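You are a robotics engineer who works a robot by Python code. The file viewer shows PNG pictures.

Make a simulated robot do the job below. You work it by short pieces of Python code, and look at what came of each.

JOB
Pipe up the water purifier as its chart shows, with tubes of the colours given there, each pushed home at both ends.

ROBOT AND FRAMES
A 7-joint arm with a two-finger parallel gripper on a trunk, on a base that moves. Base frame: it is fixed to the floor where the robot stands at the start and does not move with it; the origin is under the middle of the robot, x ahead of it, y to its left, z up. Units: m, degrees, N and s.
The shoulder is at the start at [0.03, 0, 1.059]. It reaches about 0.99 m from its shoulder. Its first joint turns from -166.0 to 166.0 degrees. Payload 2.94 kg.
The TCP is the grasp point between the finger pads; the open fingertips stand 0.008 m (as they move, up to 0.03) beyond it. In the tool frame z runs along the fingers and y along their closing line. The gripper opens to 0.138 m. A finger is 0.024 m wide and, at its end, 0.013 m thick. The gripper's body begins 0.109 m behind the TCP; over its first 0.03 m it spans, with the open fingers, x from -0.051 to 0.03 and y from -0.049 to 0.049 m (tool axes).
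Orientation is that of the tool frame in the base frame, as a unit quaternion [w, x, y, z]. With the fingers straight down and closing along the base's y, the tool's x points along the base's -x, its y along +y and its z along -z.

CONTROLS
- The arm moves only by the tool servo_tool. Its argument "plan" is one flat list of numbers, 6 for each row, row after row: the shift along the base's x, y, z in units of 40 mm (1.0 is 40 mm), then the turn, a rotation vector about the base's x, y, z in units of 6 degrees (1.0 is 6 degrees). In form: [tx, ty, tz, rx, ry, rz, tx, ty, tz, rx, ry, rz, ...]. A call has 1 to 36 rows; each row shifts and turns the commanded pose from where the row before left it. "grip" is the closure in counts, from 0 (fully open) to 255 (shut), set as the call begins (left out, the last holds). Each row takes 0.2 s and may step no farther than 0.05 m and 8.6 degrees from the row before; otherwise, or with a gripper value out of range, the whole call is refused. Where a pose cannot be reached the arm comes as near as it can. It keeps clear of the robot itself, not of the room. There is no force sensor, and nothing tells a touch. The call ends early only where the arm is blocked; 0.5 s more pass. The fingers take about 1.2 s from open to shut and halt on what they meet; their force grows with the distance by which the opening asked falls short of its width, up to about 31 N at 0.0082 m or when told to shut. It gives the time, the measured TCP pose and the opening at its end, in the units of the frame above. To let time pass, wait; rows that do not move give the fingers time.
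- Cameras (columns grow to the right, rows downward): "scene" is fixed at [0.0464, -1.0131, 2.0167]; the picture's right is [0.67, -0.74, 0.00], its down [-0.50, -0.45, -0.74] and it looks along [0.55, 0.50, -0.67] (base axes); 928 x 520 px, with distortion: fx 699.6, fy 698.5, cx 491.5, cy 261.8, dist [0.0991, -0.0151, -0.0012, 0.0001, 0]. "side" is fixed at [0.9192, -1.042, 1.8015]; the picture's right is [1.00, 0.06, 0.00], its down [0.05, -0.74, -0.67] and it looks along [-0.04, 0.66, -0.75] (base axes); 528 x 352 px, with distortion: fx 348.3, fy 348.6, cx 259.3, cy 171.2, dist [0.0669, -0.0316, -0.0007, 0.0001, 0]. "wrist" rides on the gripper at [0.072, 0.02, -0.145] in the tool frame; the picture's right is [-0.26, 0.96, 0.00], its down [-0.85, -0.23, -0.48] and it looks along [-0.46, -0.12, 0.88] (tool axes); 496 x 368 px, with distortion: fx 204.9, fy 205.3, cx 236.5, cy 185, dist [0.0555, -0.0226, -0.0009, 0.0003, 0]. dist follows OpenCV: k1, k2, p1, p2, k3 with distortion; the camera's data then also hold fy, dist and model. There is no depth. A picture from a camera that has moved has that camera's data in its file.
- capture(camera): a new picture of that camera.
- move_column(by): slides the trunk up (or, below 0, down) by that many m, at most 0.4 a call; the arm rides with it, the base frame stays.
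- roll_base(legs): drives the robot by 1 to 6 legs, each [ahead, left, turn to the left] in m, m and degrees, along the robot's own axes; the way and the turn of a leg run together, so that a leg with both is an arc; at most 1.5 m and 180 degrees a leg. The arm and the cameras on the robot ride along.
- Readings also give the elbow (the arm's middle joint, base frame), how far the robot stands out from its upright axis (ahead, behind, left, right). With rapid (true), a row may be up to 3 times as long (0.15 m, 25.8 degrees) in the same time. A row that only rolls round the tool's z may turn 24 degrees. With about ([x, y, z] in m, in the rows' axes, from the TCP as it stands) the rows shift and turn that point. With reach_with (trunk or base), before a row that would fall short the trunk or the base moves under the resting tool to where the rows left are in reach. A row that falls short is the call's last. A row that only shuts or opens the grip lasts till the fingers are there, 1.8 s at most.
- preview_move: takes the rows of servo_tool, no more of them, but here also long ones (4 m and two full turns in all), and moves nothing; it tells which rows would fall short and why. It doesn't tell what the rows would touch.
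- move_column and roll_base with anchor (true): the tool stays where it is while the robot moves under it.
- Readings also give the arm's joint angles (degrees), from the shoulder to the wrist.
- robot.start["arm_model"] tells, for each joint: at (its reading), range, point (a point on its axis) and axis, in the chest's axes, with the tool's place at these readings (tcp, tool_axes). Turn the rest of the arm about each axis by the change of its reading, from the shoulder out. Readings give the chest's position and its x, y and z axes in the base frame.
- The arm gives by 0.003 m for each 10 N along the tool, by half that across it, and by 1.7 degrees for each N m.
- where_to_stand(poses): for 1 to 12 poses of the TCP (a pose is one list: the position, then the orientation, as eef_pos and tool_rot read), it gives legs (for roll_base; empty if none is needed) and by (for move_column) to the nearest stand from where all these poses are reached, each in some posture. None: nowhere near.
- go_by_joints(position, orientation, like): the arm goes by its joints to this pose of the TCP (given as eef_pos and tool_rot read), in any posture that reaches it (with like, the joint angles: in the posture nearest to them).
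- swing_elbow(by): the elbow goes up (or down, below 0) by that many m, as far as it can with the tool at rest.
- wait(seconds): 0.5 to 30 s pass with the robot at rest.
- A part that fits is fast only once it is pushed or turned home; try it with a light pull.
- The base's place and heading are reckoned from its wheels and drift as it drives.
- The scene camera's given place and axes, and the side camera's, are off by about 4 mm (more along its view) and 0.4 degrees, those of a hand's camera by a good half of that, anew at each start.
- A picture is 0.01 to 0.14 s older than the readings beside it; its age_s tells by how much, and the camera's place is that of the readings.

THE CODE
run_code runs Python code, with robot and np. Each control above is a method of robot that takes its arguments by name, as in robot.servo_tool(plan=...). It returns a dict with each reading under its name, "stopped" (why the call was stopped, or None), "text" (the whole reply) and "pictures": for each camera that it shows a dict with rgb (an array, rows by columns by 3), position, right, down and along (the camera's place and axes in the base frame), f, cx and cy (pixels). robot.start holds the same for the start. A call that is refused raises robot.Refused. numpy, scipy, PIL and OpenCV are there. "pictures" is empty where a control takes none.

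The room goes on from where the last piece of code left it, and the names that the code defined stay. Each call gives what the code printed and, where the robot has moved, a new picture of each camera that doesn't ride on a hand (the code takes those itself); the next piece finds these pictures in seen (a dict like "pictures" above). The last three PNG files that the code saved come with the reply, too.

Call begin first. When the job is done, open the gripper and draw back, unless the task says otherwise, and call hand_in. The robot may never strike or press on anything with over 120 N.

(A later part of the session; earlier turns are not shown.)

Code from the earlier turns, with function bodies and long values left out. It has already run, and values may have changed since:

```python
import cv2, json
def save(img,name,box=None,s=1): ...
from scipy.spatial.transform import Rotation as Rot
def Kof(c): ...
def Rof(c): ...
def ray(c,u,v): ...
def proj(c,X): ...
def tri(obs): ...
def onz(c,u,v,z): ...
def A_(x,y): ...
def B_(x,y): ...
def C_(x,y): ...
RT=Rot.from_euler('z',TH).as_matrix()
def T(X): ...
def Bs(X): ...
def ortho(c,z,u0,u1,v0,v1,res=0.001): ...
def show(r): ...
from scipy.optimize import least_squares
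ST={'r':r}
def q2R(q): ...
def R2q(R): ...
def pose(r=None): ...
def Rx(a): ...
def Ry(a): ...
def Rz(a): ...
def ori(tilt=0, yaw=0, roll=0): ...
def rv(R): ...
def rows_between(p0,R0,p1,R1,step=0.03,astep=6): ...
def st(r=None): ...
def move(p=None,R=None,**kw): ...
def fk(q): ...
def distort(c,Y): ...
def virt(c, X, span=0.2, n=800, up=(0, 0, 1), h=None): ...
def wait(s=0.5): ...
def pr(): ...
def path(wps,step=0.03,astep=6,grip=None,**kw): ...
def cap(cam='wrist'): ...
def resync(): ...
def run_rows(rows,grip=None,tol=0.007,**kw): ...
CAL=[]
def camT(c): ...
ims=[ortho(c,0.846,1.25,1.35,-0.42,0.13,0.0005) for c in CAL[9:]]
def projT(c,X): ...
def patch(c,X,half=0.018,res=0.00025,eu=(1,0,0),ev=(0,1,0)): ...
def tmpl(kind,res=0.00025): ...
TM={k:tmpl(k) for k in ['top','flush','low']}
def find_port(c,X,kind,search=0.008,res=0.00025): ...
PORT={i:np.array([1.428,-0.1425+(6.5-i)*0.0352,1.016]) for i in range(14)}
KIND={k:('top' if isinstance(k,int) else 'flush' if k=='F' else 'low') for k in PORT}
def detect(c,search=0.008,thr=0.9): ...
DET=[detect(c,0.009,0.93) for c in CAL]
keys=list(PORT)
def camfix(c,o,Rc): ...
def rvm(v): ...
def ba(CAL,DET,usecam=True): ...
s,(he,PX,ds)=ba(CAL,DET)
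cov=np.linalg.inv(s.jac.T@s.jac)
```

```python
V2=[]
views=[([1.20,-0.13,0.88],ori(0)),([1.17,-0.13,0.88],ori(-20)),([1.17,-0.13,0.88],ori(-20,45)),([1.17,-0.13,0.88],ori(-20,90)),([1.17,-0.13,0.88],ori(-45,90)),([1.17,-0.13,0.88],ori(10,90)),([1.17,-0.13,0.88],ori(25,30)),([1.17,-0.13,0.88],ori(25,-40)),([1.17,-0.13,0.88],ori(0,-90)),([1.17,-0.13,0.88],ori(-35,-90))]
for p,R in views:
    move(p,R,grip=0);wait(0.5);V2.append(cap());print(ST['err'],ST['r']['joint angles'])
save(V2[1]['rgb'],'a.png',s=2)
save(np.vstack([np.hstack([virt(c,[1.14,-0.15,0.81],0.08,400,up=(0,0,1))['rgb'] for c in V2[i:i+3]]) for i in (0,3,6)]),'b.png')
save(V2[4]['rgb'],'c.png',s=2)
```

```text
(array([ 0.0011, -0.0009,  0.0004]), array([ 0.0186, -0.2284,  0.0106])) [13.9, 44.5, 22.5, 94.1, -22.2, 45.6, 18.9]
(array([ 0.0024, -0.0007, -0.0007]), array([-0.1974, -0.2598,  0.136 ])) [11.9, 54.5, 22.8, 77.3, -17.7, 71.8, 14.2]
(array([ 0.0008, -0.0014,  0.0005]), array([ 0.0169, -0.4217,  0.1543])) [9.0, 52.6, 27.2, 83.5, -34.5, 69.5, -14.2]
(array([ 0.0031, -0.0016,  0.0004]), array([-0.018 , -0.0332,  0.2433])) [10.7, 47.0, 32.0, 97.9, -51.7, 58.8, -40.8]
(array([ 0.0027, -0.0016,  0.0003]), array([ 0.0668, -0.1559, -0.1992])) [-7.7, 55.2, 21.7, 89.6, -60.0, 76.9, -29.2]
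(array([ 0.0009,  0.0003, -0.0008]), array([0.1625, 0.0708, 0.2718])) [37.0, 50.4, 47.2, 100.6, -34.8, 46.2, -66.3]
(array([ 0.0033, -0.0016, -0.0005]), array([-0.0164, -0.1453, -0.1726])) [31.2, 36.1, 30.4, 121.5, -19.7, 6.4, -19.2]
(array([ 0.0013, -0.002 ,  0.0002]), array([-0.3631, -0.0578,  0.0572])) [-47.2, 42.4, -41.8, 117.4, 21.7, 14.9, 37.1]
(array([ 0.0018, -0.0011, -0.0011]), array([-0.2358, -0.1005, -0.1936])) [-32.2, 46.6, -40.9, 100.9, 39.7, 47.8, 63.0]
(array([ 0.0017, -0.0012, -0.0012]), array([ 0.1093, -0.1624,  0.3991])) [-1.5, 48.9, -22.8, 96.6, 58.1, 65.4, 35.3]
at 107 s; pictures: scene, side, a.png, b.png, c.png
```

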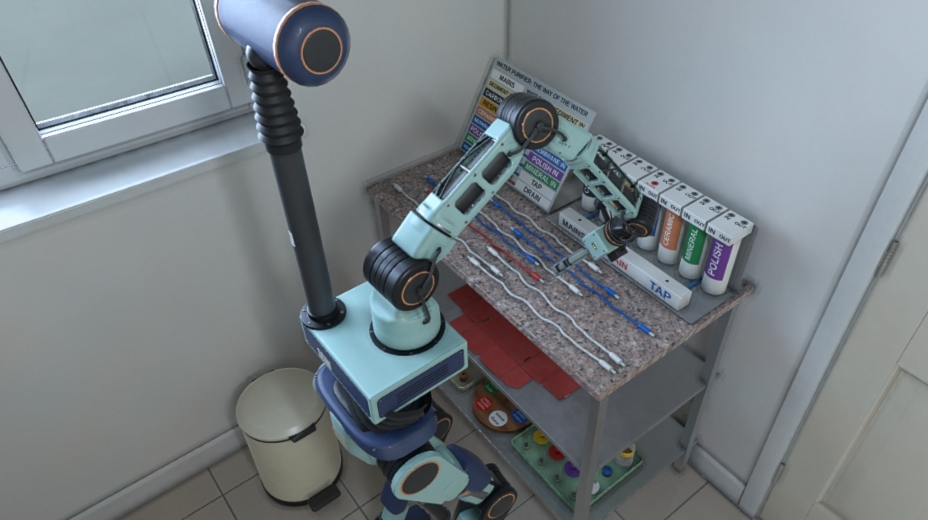

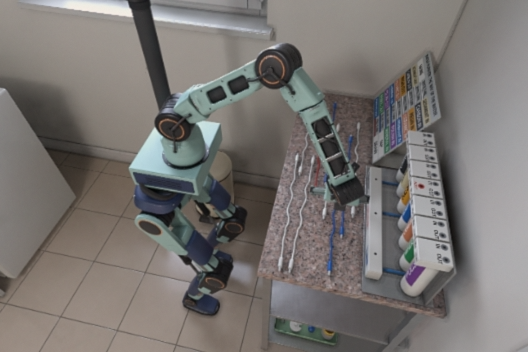

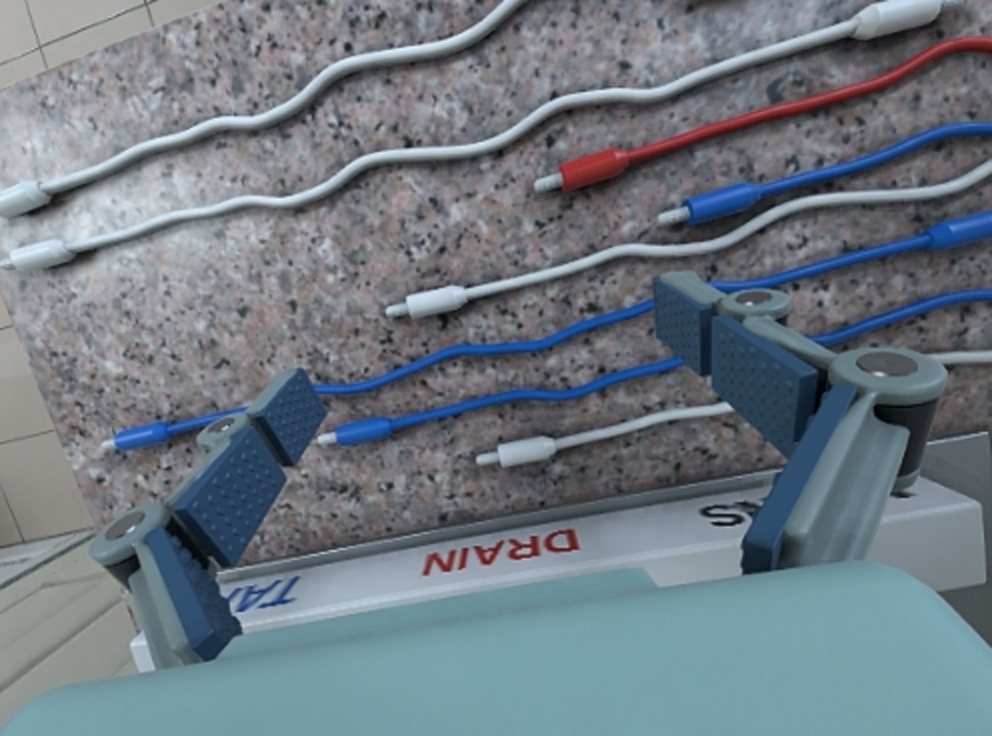

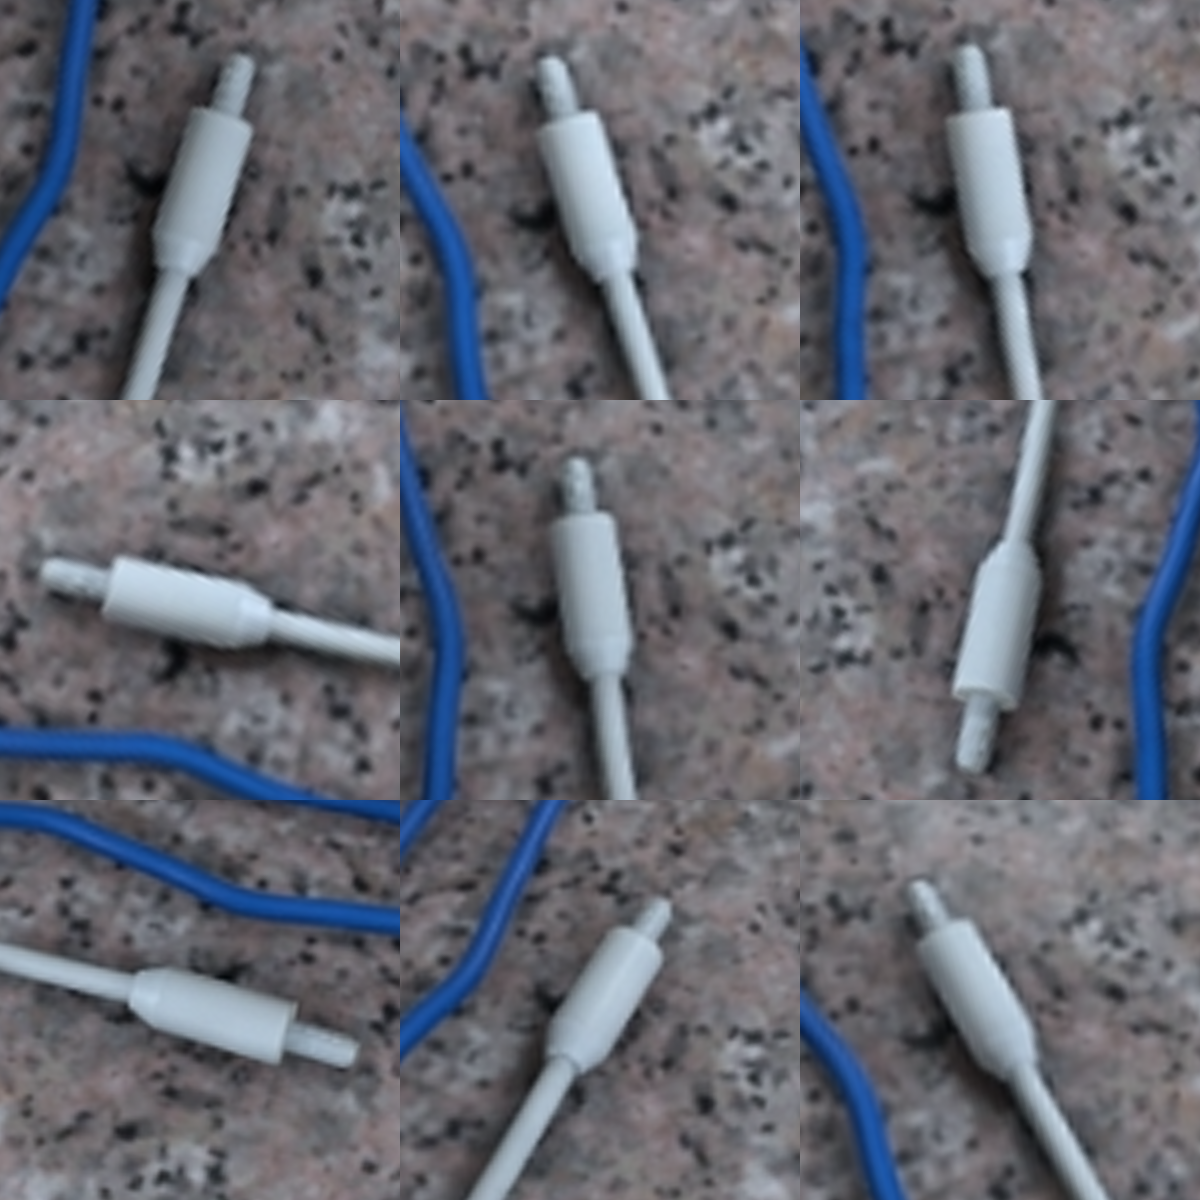

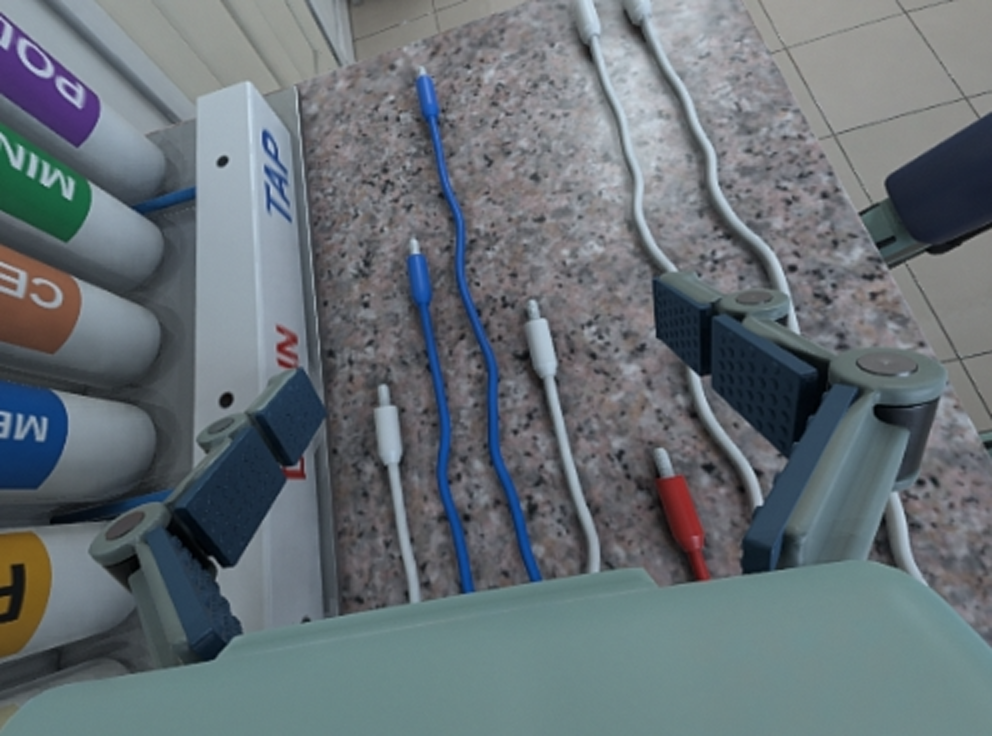

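```python
HE=he.copy()
def fix(c):
    o,Rc=camT(c);return camfix(c,o+Rc@HE[:3],Rc@rvm(HE[3:]))
ALL=CAL+V2
DET=[detect(fix(c),0.006,0.93) for c in ALL]
ZT=0.803
res_=0.0005;U0,U1,V0,V1=0.98,1.27,-0.40,0.15
def tab(c): return ortho(fix(c),ZT,U0,U1,V0,V1,res_)
OR=[tab(c) for c in ALL]
def maskgran(im):
    return None
GI=[cv2.GaussianBlur(o.astype(np.float32).mean(2),(0,0),1.5) for o in OR]
# patch tracks on a grid, against the view that sees the patch from nearest above
tracks=[]
for u in np.arange(1.0,1.26,0.017):
  for v in np.arange(-0.38,0.13,0.03):
    i=int(round((U1-u)/res_));j=int(round((V1-v)/res_));h=14;m=12
    X=np.array([U1-i*res_,V1-j*res_,ZT]);cand=[]
    for n,c in enumerate(ALL):
        px=projT(fix(c),X)[0];o,_=camT(c);d=np.linalg.norm(o-X)
        if 15<px[0]<480 and 15<px[1]<275 and d<0.36 and (o[2]-ZT)/d>0.6: cand.append((d*d/(o[2]-ZT),n))
    if len(cand)<4 or i<h+m or j<h+m: continue
    cand.sort();n0=cand[0][1];pt=OR[n0][i-h:i+h+1,j-h:j+h+1].astype(float)
    if ((pt[...,2]-pt[...,0])>12).mean()>0.03 or ((pt[...,0]-pt[...,1])>50).mean()>0.02: continue
    t=GI[n0][i-h:i+h+1,j-h:j+h+1];ob={}
    for _,n in cand:
        w=GI[n][i-h-m:i+h+m+1,j-h-m:j+h+m+1]
        if w.shape!=(2*(h+m)+1,)*2: continue
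        s=cv2.matchTemplate(w,t,cv2.TM_CCOEFF_NORMED);a,b=np.unravel_index(s.argmax(),s.shape)
        if s[a,b]<0.9 or a in (0,2*m) or b in (0,2*m): continue
        da=0.5*(s[a-1,b]-s[a+1,b])/(s[a-1,b]-2*s[a,b]+s[a+1,b]);db=0.5*(s[a,b-1]-s[a,b+1])/(s[a,b-1]-2*s[a,b]+s[a,b+1])
        ob[n]=projT(fix(ALL[n]),X-np.array([a+da-m,b+db-m,0])*res_)[0]
    if len(ob)>=4: tracks.append((X,ob))
print(len(tracks),np.bincount([n for _,ob in tracks for n in ob]))
def portmodel(g):
    u,v,z,a,du,dz=g;Rm=Rz(np.degrees(a));o=np.array([u,v,z])
    P_={i:o+Rm@[0,(6.5-i)*0.035,0] for i in range(14)};P_['F']=o+Rm@[-0.040,0,0]
    for k,y in zip('MDT',(0.15,0,-0.15)): P_[k]=o+Rm@[du,y,dz]
    return P_
n=len(ALL);nt=len(tracks)
byview=[[(ti,ob[i]) for ti,(X,ob) in enumerate(tracks) if i in ob] for i in range(n)]
def unpack(x): return x[:6],x[6:12],x[12],x[13:13+6*n].reshape(n,6),x[13+6*n:].reshape(nt,2)
def res(x):
    he,g,zt,ds,tp=unpack(x);out=[];PM=portmodel(g);tp=np.c_[tp,np.full(nt,zt)]
    for c,d,e,bv in zip(ALL,DET,ds,byview):
        o,Rc=camT(c);cc=camfix(c,o+Rc@he[:3]+e[:3],rvm(e[3:])@Rc@rvm(he[3:]))
        if d: out.append(((projT(cc,[PM[k] for k in d])-np.array([v[0] for v in d.values()]))/0.1).ravel())
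        if bv: out.append(((projT(cc,tp[[t for t,_ in bv]])-np.array([p for _,p in bv]))/0.2).ravel())
        out.append(e[:3]/0.0006);out.append(e[3:]/np.radians(0.07))
    out.append(he[:3]/0.003);out.append(he[3:]/np.radians(0.3))
    return np.concatenate(out)
x0=np.concatenate([HE,[1.4276,-0.1508,1.0176,0,-0.126,-0.165],[ZT],np.zeros(6*n),np.array([X[:2] for X,_ in tracks]).ravel()])
s=least_squares(res,x0,x_scale=1e-3,loss='soft_l1',max_nfev=15)
he,g,zt,ds,tp=unpack(s.x)
print('rms',np.sqrt(np.mean(s.fun**2)),'he',he[:3]*1000,np.degrees(he[3:]),g,zt)
cov=np.linalg.inv(s.jac.T@s.jac);print('sd',np.sqrt(np.diag(cov))[:13]*1000)
print(np.c_[(ds[:,:3]*1000).round(2),np.degrees(ds[:,3:]).round(2)])
```

```text
77 [ 0  0  0  0  0  0  0  0  0  0  0  0 32 24 17 56 62 65 58 63 39 40 39 59 42]
rms 0.5698398988822336 he [0.3299 0.9311 3.4923] [ 0.1058 -0.2065 -0.0972] [ 1.4281 -0.151   1.0164 -0.002  -0.1262 -0.1647] 0.8018179894914924
sd [0.2975 0.3582 0.4944 0.4634 0.5394 0.5499 0.3045 0.3445 0.5418 0.7588 0.1155 0.1571 0.5278]
[[-0.57 -0.23 -0.24 -0.01  0.01 -0.01]
 [ 1.17  0.55 -0.03 -0.01 -0.02  0.  ]
 [ 0.81 -0.57 -0.43 -0.04  0.01  0.03]
 [-0.67  0.37  0.18 -0.01  0.   -0.01]
 [-0.06 -0.46  0.24 -0.02  0.    0.01]
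 [-0.07 -0.37 -0.28 -0.01  0.02 -0.01]
 [-0.72  0.74  0.21  0.01  0.    0.02]
 [ 0.33 -0.13  0.77  0.01 -0.01 -0.01]
 [-1.24 -0.62  0.78 -0.02  0.    0.01]
 [ 0.1   0.48 -0.02 -0.01  0.02  0.03]
 [ 0.3   0.82  0.93  0.   -0.03 -0.01]
 [ 0.14  0.47 -0.51 -0.    0.    0.02]
 [ 0.47  0.16 -0.5  -0.01 -0.01  0.06]
 [ 0.52  0.67  0.13  0.02 -0.01 -0.02]
 [ 0.45 -0.14  0.05 -0.01 -0.    0.02]
 [-0.3  -0.09  0.11  0.   -0.01 -0.02]
 [-0.47 -0.36 -0.27  0.01 -0.01 -0.01]
 [-0.77 -0.24  0.2  -0.   -0.01  0.02]
 [-0.45 -0.71 -0.08 -0.02 -0.01 -0.  ]
 [-0.4  -1.3  -0.04  0.   -0.01 -0.05]
 [ 0.23  0.71 -0.41  0.03 -0.   -0.04]
 [ 0.67 -0.02  0.37  0.02  0.   -0.03]
 [ 0.7   0.17  0.72  0.01 -0.03 -0.  ]
 [-0.6   0.79  0.08  0.02  0.01  0.  ]
 [-1.9   0.75 -0.04  0.01  0.03 -0.03]]
at 107 s; pictures: none, as the robot has not moved
```

```python
HE=he.copy();ZT=zt;PORT=portmodel(g)
# camera in tool frame
oc=[];rc=[]
for c in ALL:
    p,R=c['tool'];o,Rc=camT(fix(c));oc.append(R.T@(o-p));rc.append(R.T@Rc)
OC=np.mean(oc,0);RC=Rot.from_matrix(rc).mean().as_matrix();print(OC,np.std(oc,0),RC)
def tool_from_cam(c):
    o,Rc=camT(c);R=Rc@RC.T;return o-R@OC,R
for c in ALL:
    p,R=tool_from_cam(fix(c));print((1000*(p-c['cmd'][0])).round(1),np.degrees(rv(R@c['cmd'][1].T)).round(2),'|',(1000*(p-c['tool'][0])).round(1))
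def grid(im,res,step=0.005,col=(255,255,0)):
    im=im.copy();n=im.shape[0]//2;k=step/res
    for i in range(-int(n/k),int(n/k)+1):
        for j in range(-int(n/k),int(n/k)+1):
            cv2.circle(im,(int(round(n+j*k)),int(round(n+i*k))),2 if (i or j) else 4,col if (i or j) else (255,0,0),-1)
    return im
ims=[grid(patch(fix(V2[i]),[1.14,-0.155,ZT+0.0065],0.03,0.0001)[0],0.0001) for i in (0,1,3,6)]
save(np.vstack([np.hstack(ims[:2]),np.hstack(ims[2:])]),'a.png')
move([1.10,-0.13,0.95],ori(0,-90));move(None,ori(0,0))
FG={}
for gr in (200,218,231,255):
    run_rows([[0]*6]*2,grip=gr);wait(0.5);FG[gr]=fix(cap());print(gr,FG[gr]['w'])
save(np.hstack([FG[g_]['rgb'][130:250,170:300] for g_ in (218,231)]),'b.png',s=6)
```

```text
[ 0.069   0.0193 -0.1427] [0.0011 0.0007 0.0007] [[-0.2626 -0.8499 -0.4568]
 [ 0.9649 -0.2294 -0.1279]
 [ 0.0039 -0.4743  0.8803]]
[ 2.  -0.5 -1. ] [-0.27  0.09  0.02] | [1.1 0.9 0.3]
[-1.  -1.9 -0.4] [-0.14  0.2   0.02] | [-1.5 -1.1  1.2]
[ 0.8 -1.1  1.6] [ 0.09 -0.17 -0.23] | [-1.2 -0.5 -0.4]
[ 2.4 -1.4  0.9] [-0.05  0.04 -0.11] | [0.9 0.3 0.8]
[2.  0.2 0.9] [-0.04 -0.2   0.04] | [0.4 0.7 0. ]
[-0.2 -1.5  1.2] [0.17 0.01 0.25] | [-0.4 -0.6 -0.2]
[ 1.6 -1.2 -0.8] [ 0.02 -0.    0.22] | [ 1.1 -0.3 -1. ]
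[ 1.1 -0.  -0.7] [-0.14 -0.11 -0.03] | [-0.3 -0.2 -0.4]
[ 3.8 -0.1 -0.4] [ 0.02 -0.03 -0.03] | [0.9 0.9 0.1]
[ 1.  -2.6  0.7] [0.01 0.01 0.06] | [ 0.1 -0.3 -0.1]
[ 2.1 -1.7 -0.8] [-0.07 -0.06 -0.03] | [ 0.7 -0.  -1. ]
[ 3.  -2.6  0.9] [-0.03  0.01 -0.04] | [-0.4 -0.5  0.2]
[ 0.3 -0.5  0.8] [-0.02 -0.01 -0.15] | [-1.6 -0.9  0. ]
[-2.3  0.4  0.8] [-0.27  0.11  0.14] | [-0.6 -0.1 -0.6]
[ 1.9 -1.  -0.2] [-0.11 -0.17  0.05] | [-0.5  0.7 -0.2]
[ 1.1 -0.4  0.9] [-0.02 -0.23  0.06] | [-0.3  0.5  0.6]
[ 1.4 -1.1 -0.5] [-0.17 -0.17  0.04] | [-0.8 -0.2  0.3]
[ 1.7 -1.4 -0.8] [ 0.06 -0.51 -0.16] | [ 0.8  0.  -1.5]
[ 2.3  0.3 -0.2] [ 0.09 -0.07  0.08] | [-1.1  2.  -0.9]
[ 1.6  0.  -0.5] [ 0.13 -0.18 -0.01] | [-1.1  1.7 -0.7]
[ 1.6 -0.8  0.1] [0.01 0.16 0.25] | [ 0.7 -1.   0.9]
[ 2.3 -1.3 -0. ] [-0.08 -0.26 -0.01] | [-1.1  0.3  0.3]
[ 0.8 -1.9 -0.4] [-0.46 -0.21  0.16] | [-0.5 -0.1 -0.7]
[ 0.9 -1.8 -0.7] [-0.19 -0.1  -0.13] | [-0.9 -0.8  0.3]
[ 2.7 -0.5 -0.4] [ 0.11 -0.17  0.29] | [1.  0.6 0.9]
200 0.03
218 0.0202
231 0.0125
255 0.0
at 118 s; pictures: scene, side, a.png, b.png
```

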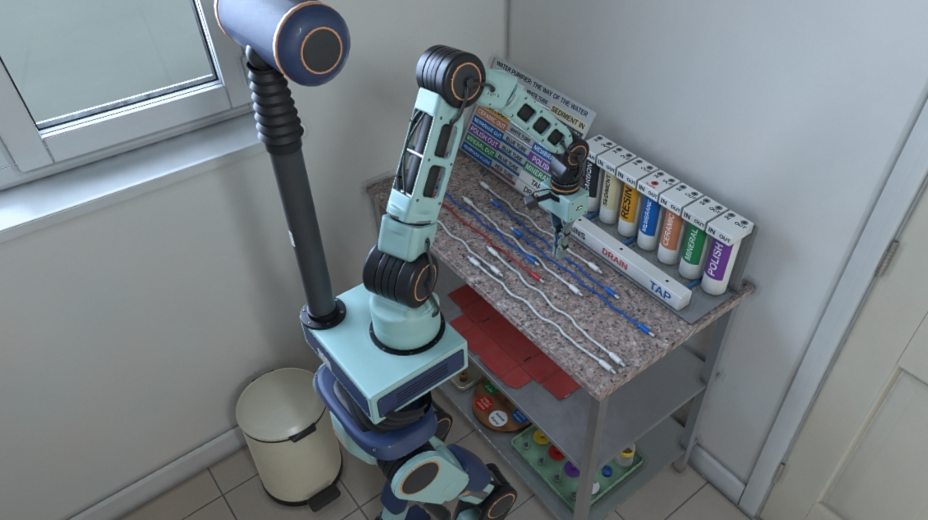

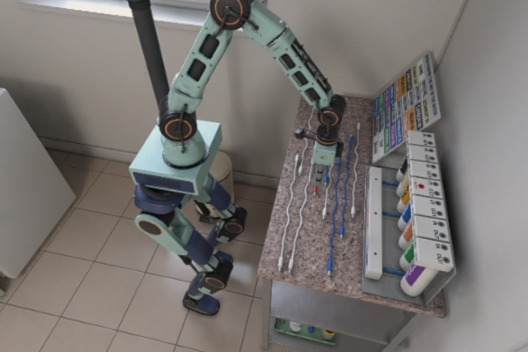

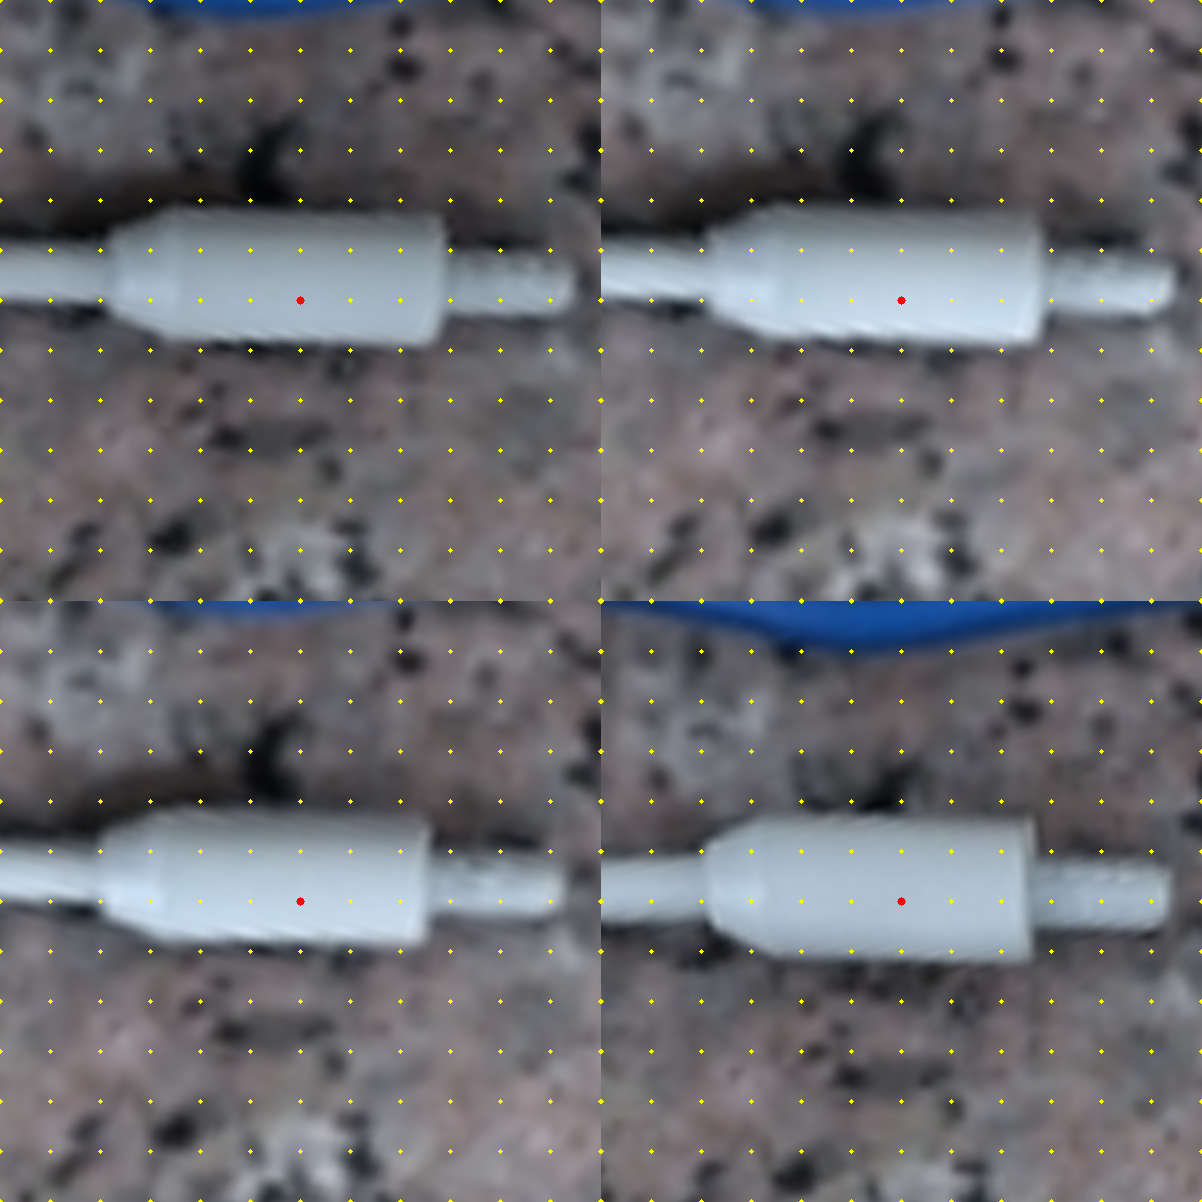

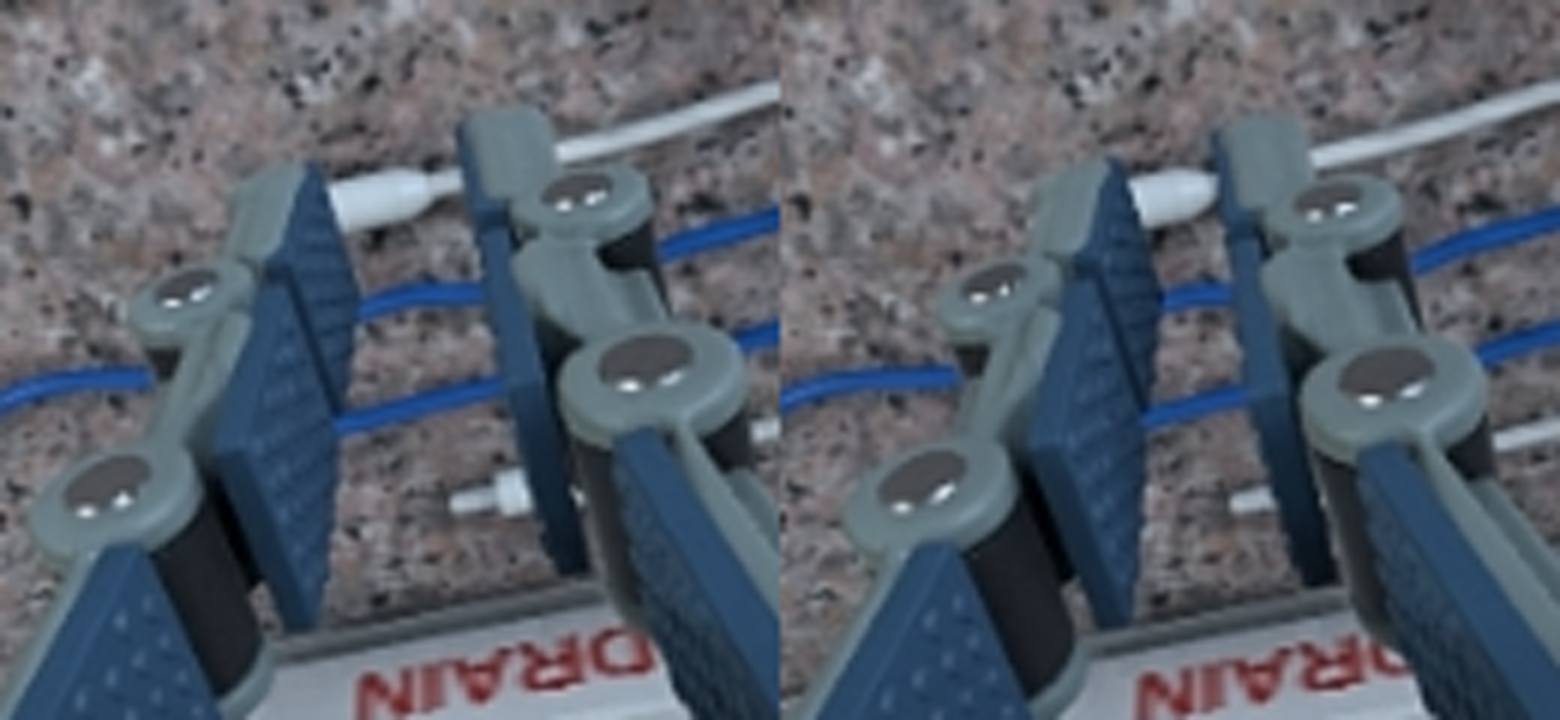

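```python
def toolcam(c):
    # the same picture with the tool frame standing in for the table frame
    return camfix(c,OC,RC)
ims=[]
for g_ in (200,231,255):
    ims.append(grid(patch(toolcam(FG[g_]),[0.012,0,0.0],0.05,0.0002,eu=(0,0,1),ev=(0,-1,0))[0],0.0002,0.01))
ims2=[]
for cc,w in ((FG[200],0.03),(FG[231],0.0125),(V2[0],0.138)):
    ims2.append(grid(patch(toolcam(cc),[0,-w/2,0.0],0.05,0.0002,eu=(0,0,1),ev=(-1,0,0))[0],0.0002,0.01))
save(np.vstack([np.hstack(ims),np.hstack(ims2)]),'a.png')
sd=seen['side'];sc=seen['scene']
p,R=pose()
save(np.hstack([virt(sd,p+[0,0,0.1],0.4,700)['rgb'],virt(sc,p+[0,0,0.1],0.4,700)['rgb']]),'b.png')
```

```text
at 118 s; pictures: a.png, b.png
```

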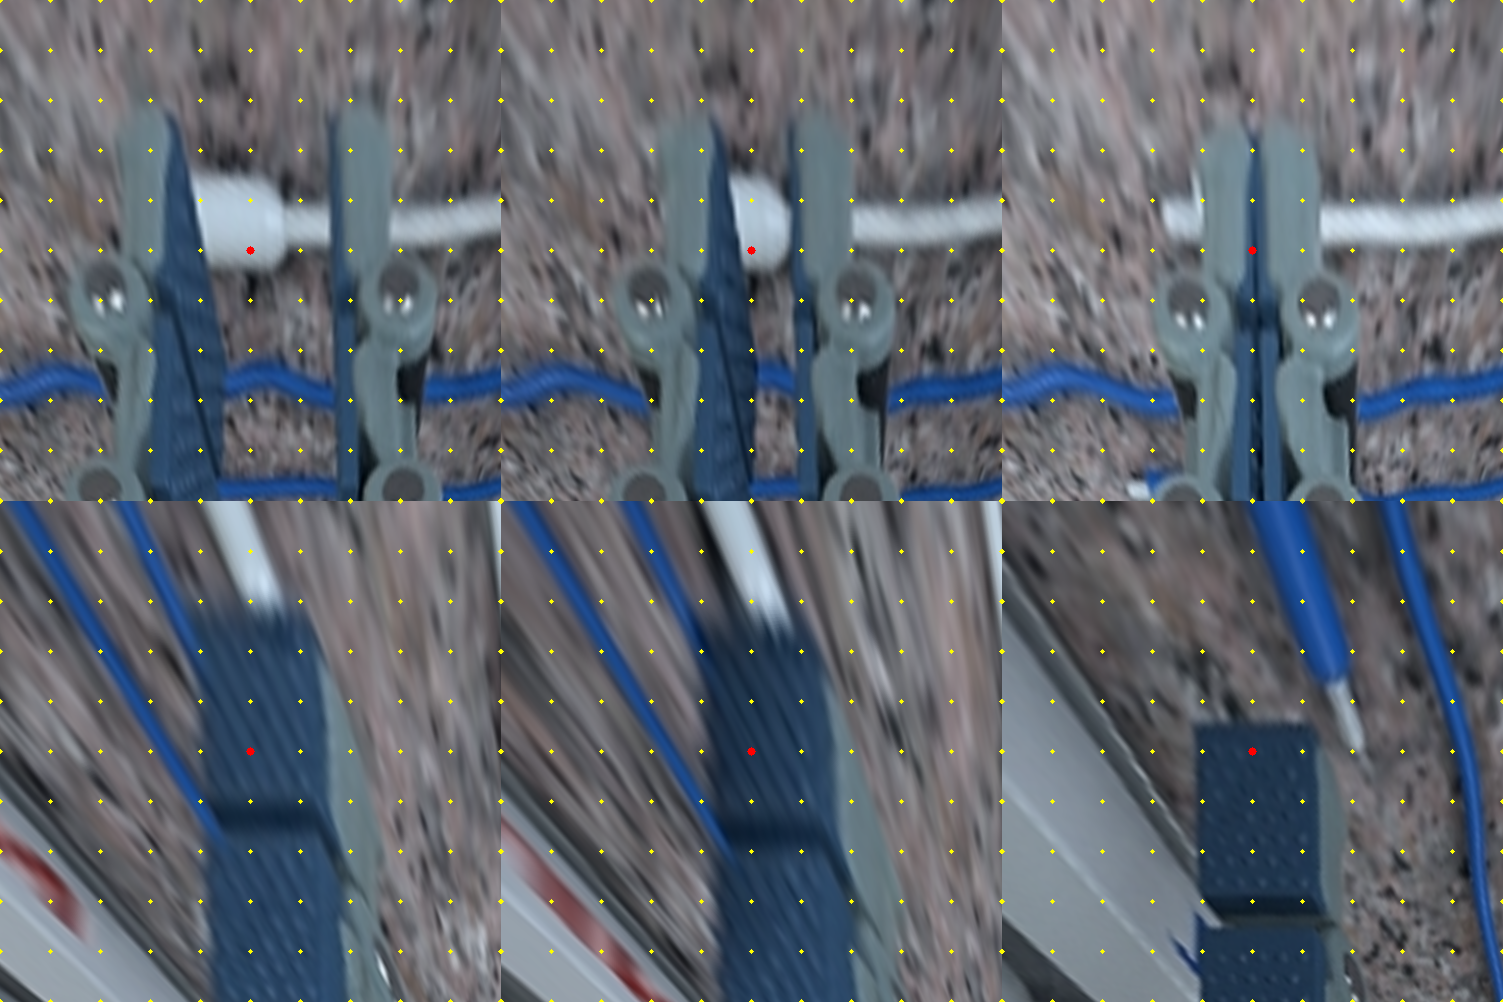

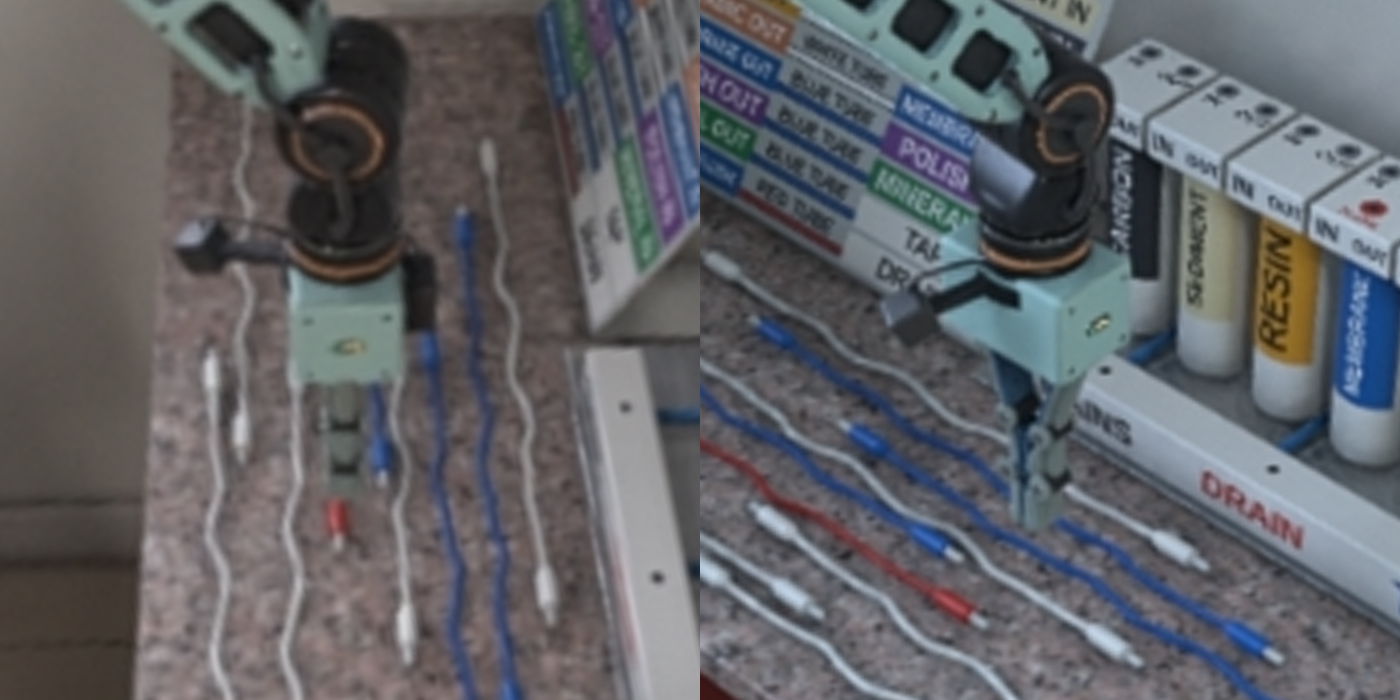

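```python
from scipy.spatial import ConvexHull
from scipy.ndimage import map_coordinates
REF=[]
for c,e in zip(ALL,ds):
    o,Rc=camT(fix(c));REF.append(camfix(c,o+e[:3],rvm(e[3:])@Rc))
# ---------- plug outline fit
DIM=dict(rt=0.0022,st=0.0025,rs=0.0032,s1=0.0135,rb=0.0065,s2=0.0405,s3=0.0465,re=0.004)
def basis(a):
    e1=np.cross(a,[0.3,0.5,0.81]);e1/=np.linalg.norm(e1);return e1,np.cross(a,e1)
def plug_pts(tip,a,o,D=DIM):
    """outline samples as (s,r,phi) about the view direction; a points out of the tip"""
    w=o-(tip-a*0.025);d=np.linalg.norm(w);w/=d;ca=w@a
    e1=w-ca*a;sa=np.linalg.norm(e1);e1/=sa;e2=np.cross(a,e1)
    out=[]
    def side(s,r,slope,tag):
        wv=o-(tip-a*s);dp=wv@e1;da=wv@a
        cph=np.clip((r-slope*da)/dp,-1,1)
        for sg in (1,-1):
            nrm=e1*cph+sg*e2*np.sqrt(1-cph*cph);out.append((tip-a*s+r*nrm,nrm+slope*a,tag+('L' if sg>0 else 'R')))
    def rim(s,r,front,phis,tag):
        far=(ca>0)==front
        for ph in np.radians(phis):
            nrm=(-e1 if far else e1)*np.cos(ph)+e2*np.sin(ph)
            tg=np.cross(a,nrm);X=tip-a*s+r*nrm;nn=np.cross(tg,o-X);nn/=np.linalg.norm(nn)
            if nn@(a if front else -a)<0: nn=-nn
            out.append((X,nn,tag))
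    for s in np.linspace(D['st']+0.001,D['s1']-0.003,4): side(s,D['rs'],0,'stem')
    for s in np.linspace(D['s1']+0.002,D['s2']-0.002,10): side(s,D['rb'],0,'body')
    for f in (0.3,0.65): side(D['s2']+f*(D['s3']-D['s2']),D['rb']+f*(D['re']-D['rb']),-(D['rb']-D['re'])/(D['s3']-D['s2']),'taper')
    rim(0,D['rt'],True,[-25,0,25],'tip')
    rim(D['s1'],D['rb'],True,[-50,-42,42,50],'rim')
    return out
def edges(c,tip,a,rng=2.0,D=DIM,keep=None):
    o,_=camT(c);P_=plug_pts(tip,a,o,D);X=np.array([p[0] for p in P_]);N=np.array([p[1] for p in P_])
    px=projT(c,X);nn=projT(c,X+N*1e-4)-px;nn/=np.linalg.norm(nn,axis=1)[:,None]
    if 'f32' not in c: c['f32']=c['rgb'].astype(np.float32)
    ts=np.arange(-rng-0.6,rng+0.61,0.1);obs=[]
    for i,(p,n_) in enumerate(zip(px,nn)):
        if keep and not keep(P_[i]): continue
        tg=np.array([-n_[1],n_[0]]);prof=0
        offs=(-0.5,0,0.5) if P_[i][2][:4] in('stem','body') else (0,)
        for o_ in offs:
            q=(p+tg*o_+ts[:,None]*n_).astype(np.float32)
            prof=prof+cv2.remap(c['f32'],q[None,:,0],q[None,:,1],cv2.INTER_CUBIC)[0]/len(offs)
        gr=np.linalg.norm(prof[12:]-prof[:-12],axis=1);tt=ts[6:-6]
        k=(gr*np.exp(-0.5*(tt/(rng*1.0))**2)).argmax()
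        while 0<k<len(gr)-1 and max(gr[k-1],gr[k+1])>gr[k]: k+=1 if gr[k+1]>gr[k-1] else -1
        if k in (0,len(gr)-1) or gr[k]<10: continue
        obs.append((i,p+tt[k]*n_,n_,min(1,gr[k]/40)))
    return obs
def fit_plug(cs,tip,a,prior=None,rngs=(3,2,1.5,1.2),keep=None,dims=(),D=None,sig=0.25):
    tip=np.array(tip,float);a=np.array(a,float);a/=np.linalg.norm(a);D=dict(D or DIM)
    for rng in rngs:
        obs=[edges(c,tip,a,rng,D,keep) for c in cs];e1,e2=basis(a)
        def un(x):
            b=a+x[3]*30*e1+x[4]*30*e2;b/=np.linalg.norm(b);D2=dict(D)
            for k,v in zip(dims,x[5:]): D2[k]=D[k]+v
            return tip+x[:3],b,D2
        def res(x):
            t,b,D2=un(x);out=[]
            for c,ob in zip(cs,obs):
                if not ob: continue
                px=projT(c,[p[0] for p in plug_pts(t,b,camT(c)[0],D2)])
                r_=np.array([w*((px[i]-p)@n_)/sig for i,p,n_,w in ob]);out.append(np.sign(r_)*np.sqrt(2*np.log1p(r_*r_/2)))
            if prior: out.append(np.array(prior(t,b)))
            out.append(x/0.02)
            return np.concatenate(out)
        s=least_squares(res,np.zeros(5+len(dims)),x_scale=1e-3,diff_step=None,max_nfev=20)
        tip,a,D=un(s.x)
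    cov=np.linalg.inv(s.jac.T@s.jac)
    return tip,a,dict(rms=np.sqrt(np.mean(s.fun**2)),sd=np.sqrt(np.diag(cov))*1000,n=[len(o) for o in obs],D=D,obs=obs)
def draw_plug(c,tip,a,span=0.07,n=500,up=(0,0,1),marks=(),D=DIM,center=None,plain=False):
    v=virt(c,tip-a*0.02 if center is None else center,span,n,up=up);im=v['rgb'].copy()
    if not plain:
        for p in projT(v,[p[0] for p in plug_pts(tip,a,camT(c)[0],D)]): cv2.circle(im,(int(round(p[0])),int(round(p[1]))),2,(255,255,0),-1)
    for X in marks:
        p=projT(v,X)[0];cv2.drawMarker(im,(int(round(p[0])),int(round(p[1]))),(255,0,0),cv2.MARKER_CROSS,10,1)
    return im
cs=REF[15:]
tip,a,info=fit_plug(cs,[1.1415,-0.182,ZT+0.0065],[0,-1,0],dims=('rs','s1','rb','s2','re'))
print(tip,a,info['rms'],info['sd'],info['n'],info['D'],tip[2]-ZT)
save(np.vstack([np.hstack([draw_plug(c,tip,a,n=400,D=info['D']) for c in cs[i:i+3]]) for i in (0,3,6)]),'a.png')
for c in cs:
    t1,a1,i1=fit_plug([c],tip,a,D=info['D'],rngs=(1.5,1.2),prior=lambda t,b:[b[2]/0.02]);print((1000*(t1-tip)).round(1),a1,i1['sd'])
```

```text
[ 1.1412 -0.1817  0.8085] [-0.0309 -0.9995  0.0049] 0.6227673518044352 [0.0364 0.0577 0.129  0.0774 0.1549 0.0322 0.0756 0.0189 0.319  0.143 ] [39, 39, 39, 39, 39, 39, 39, 38, 39, 39] {'rt': 0.0022, 'st': 0.0025, 'rs': np.float64(0.002990008794817822), 's1': np.float64(0.013683087103203226), 'rb': np.float64(0.006429569505786843), 's2': np.float64(0.03963286559129537), 's3': 0.0465, 're': np.float64(0.0035982341986745014)} 0.0066738759211751875
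[-0.   0.1  0.5] [-0.0301 -0.9995 -0.0042] [0.1053 0.3368 1.1173 0.2322 0.5099]
[0.  0.2 0.7] [-0.0329 -0.9994 -0.0051] [0.1412 0.3957 1.4252 0.2163 0.5595]
[0.1 0.4 1.8] [-0.0299 -0.9995  0.0036] [0.1096 0.2739 1.3412 0.2277 0.5574]
[ 0.1 -0.   1.2] [-0.0302 -0.9995 -0.0046] [0.1342 0.1814 1.3886 0.2178 0.57  ]
[0.  0.3 0.6] [-0.0307 -0.9995 -0.0025] [0.1371 0.6001 1.3543 0.2169 0.5255]
[0.1 0.1 0.7] [-0.0309 -0.9995  0.0096] [0.1339 0.3147 1.3978 0.2136 0.5876]
[ 1.1  0.  -2.4] [-0.0255 -0.9997 -0.0045] [0.5025 0.1191 0.9895 0.5439 0.5059]
[ 0.4 -1.1 -1.5] [-0.0327 -0.9994  0.0076] [0.2879 0.7589 0.8955 0.3111 0.3719]
[-0.2 -0.5 -0.6] [-0.0332 -0.9994  0.0027] [0.3304 0.7468 1.3583 0.1732 0.546 ]
[-0.2 -0.1 -0.5] [-0.0344 -0.9994 -0.0007] [0.3397 0.1521 1.4619 0.1718 0.6158]
at 118 s; pictures: a.png
```

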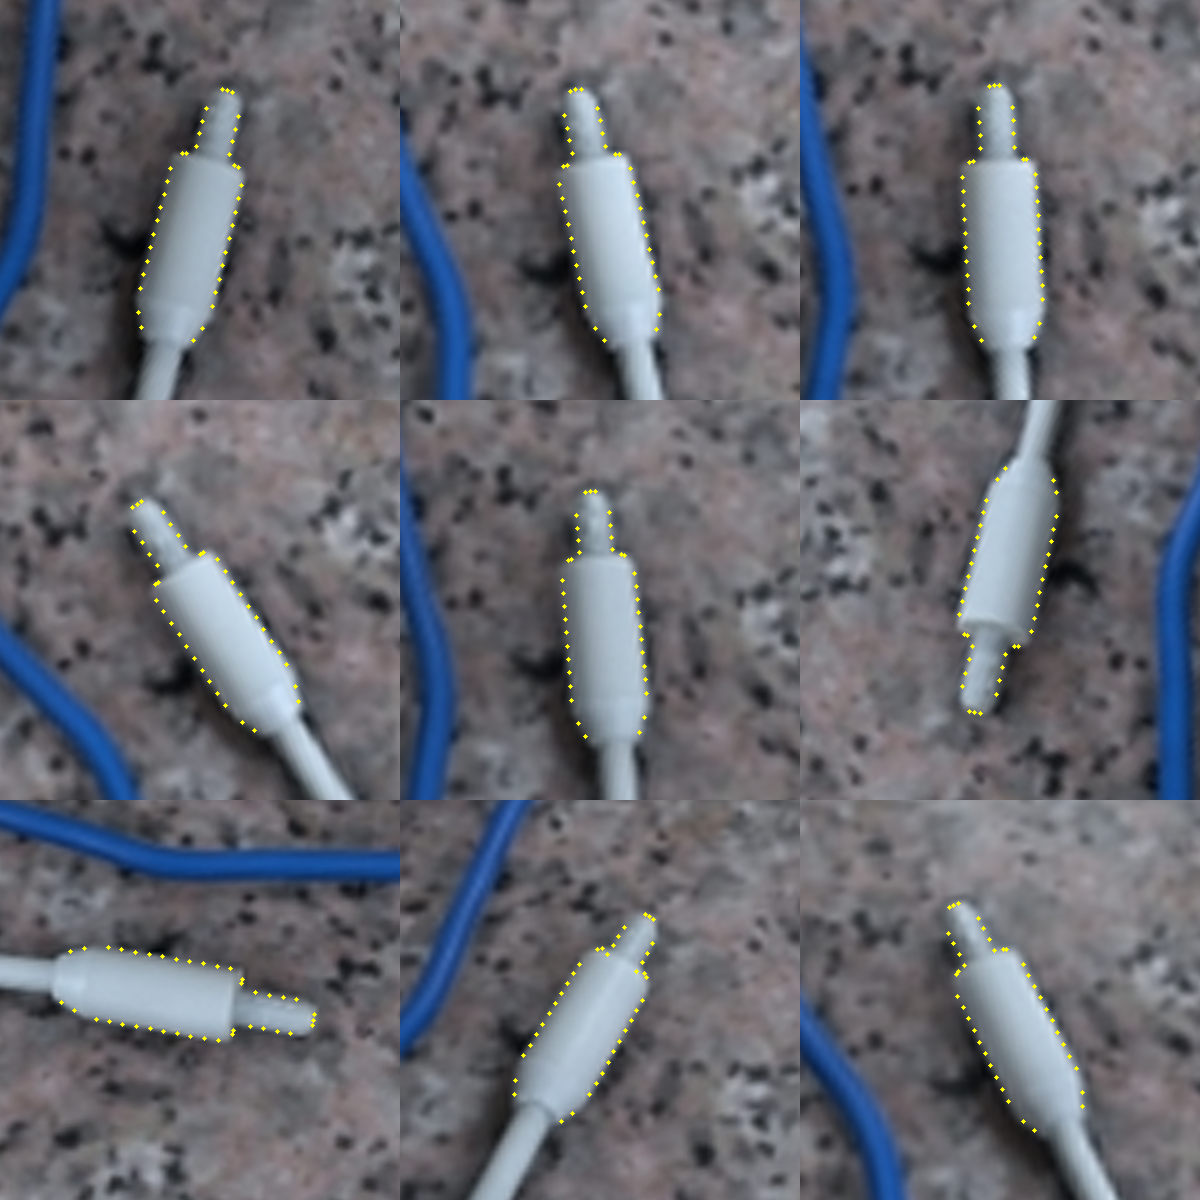

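```python
DIM=info['D']
V3=[]
for p,R in [([1.12,0.0,0.92],ori(0)),([1.13,0.12,0.92],ori(0)),([1.16,0.24,0.92],ori(-10,10)),([1.16,0.36,0.92],ori(-10,10)),([1.08,0.38,0.92],ori(-10,10)),([1.06,0.24,0.92],ori(-10,10)),([1.06,0.1,0.92],ori(-10,0)),([1.06,-0.08,0.92],ori(-10,0)),([1.06,-0.28,0.92],ori(-10,0)),([1.2,-0.28,0.92],ori(-10,0)),([1.2,0.0,0.92],ori(-10,0))]:
    move(p,R,grip=0);wait(0.5);V3.append(fix(cap()));print(ST['err'],ST['r']['joint angles'])
def orth2(c,o,eu,ev,hu,hv,res=0.0005):
    a=np.arange(hu,-hu,-res);b=np.arange(hv,-hv,-res);U,V=np.meshgrid(a,b,indexing='ij')
    m=projT(c,np.array(o)+U.reshape(-1,1)*np.array(eu)+V.reshape(-1,1)*np.array(ev)).astype(np.float32)
    return cv2.remap(c['rgb'],m[:,0].reshape(U.shape),m[:,1].reshape(U.shape),cv2.INTER_CUBIC)
ims=[orth2(REF[i],[1.40,-0.151,PORT[0][2]],(1,0,0),(0,1,0),0.06,0.3) for i in (0,1)]
ims+=[orth2(REF[i],[1.36,-0.151,1.0],(0,0,1),(0,1,0),0.04,0.3) for i in (0,11,12)]
ims+=[orth2(REF[i],[1.30,-0.151,PORT['M'][2]],(1,0,0),(0,1,0),0.05,0.3) for i in (12,)]
ims+=[orth2(REF[i],[1.282,-0.151,0.83],(0,0,1),(0,1,0),0.04,0.3) for i in (12,15)]
save(np.vstack(ims),'a.png');print([i.shape for i in ims])
```

```text
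(array([ 0.0016,  0.0001, -0.0005]), array([-0.2098, -0.247 ,  0.1247])) [-34.9, 33.4, -21.0, 105.9, 16.3, 43.5, 5.6]
(array([ 0.0035, -0.0013,  0.0006]), array([-0.3333, -0.1421,  0.1247])) [-43.7, 40.5, -19.2, 92.0, 15.8, 50.1, 19.0]
(array([ 0.0014, -0.0034, -0.0001]), array([-0.1344, -0.1547,  0.1193])) [-41.9, 62.4, -14.3, 48.8, 17.0, 79.3, 20.0]
OFF None (array([ 0.0008, -0.0616,  0.0004]), array([-0.041 , -0.023 ,  0.1092]))
time: 124.8
eef_pos: [1.1938, 0.1069, 0.9204]
tool_rot: [-0.087, -0.007, 0.996, -0.001]
gripper_width: 0.1383
joint angles: [-42.0, 77.8, -13.1, 17.0, 17.5, 94.3, 28.6]
elbow: [0.9385, -0.0715, 1.1812]
out of reach, approached as far as the arm can: row 3 (row 3: the arm is stretched; short by 0.03 m and 0.0 degrees)
joints allow a turn about the tool's z of: [140.0, -200.0]
trunk travel left (down, up): [-0.359, 0.094]
robot x, y, heading: [0.6052, -0.2581, -8.8]
stands out: [0.628, 0.283, 0.545, 0.283]
chest position: [0.604, -0.255, 1.1389]
chest axes: [[0.9881, -0.1541, -0.0001], [0.1541, 0.9881, -0.0001], [0.0002, 0.0001, 1.0]]
Traceback (most recent call last):
  File "code18", line 5, in <module>
    move(p,R,grip=0);wait(0.5);V3.append(fix(cap()));print(ST['err'],ST['r']['joint angles'])
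    ~~~~^^^^^^^^^^^^
  File "code5", line 40, in move
    def move(p=None,R=None,**kw): return path([(p,R)],**kw)
                                         ~~~~^^^^^^^^^^^^^^
  File "code8", line 24, in path
    return run_rows(rows,grip,**kw)
  File "code9", line 16, in run_rows
    raise RuntimeError('move ended off its aim')
RuntimeError: move ended off its aim
at 125 s; pictures: scene, side
```

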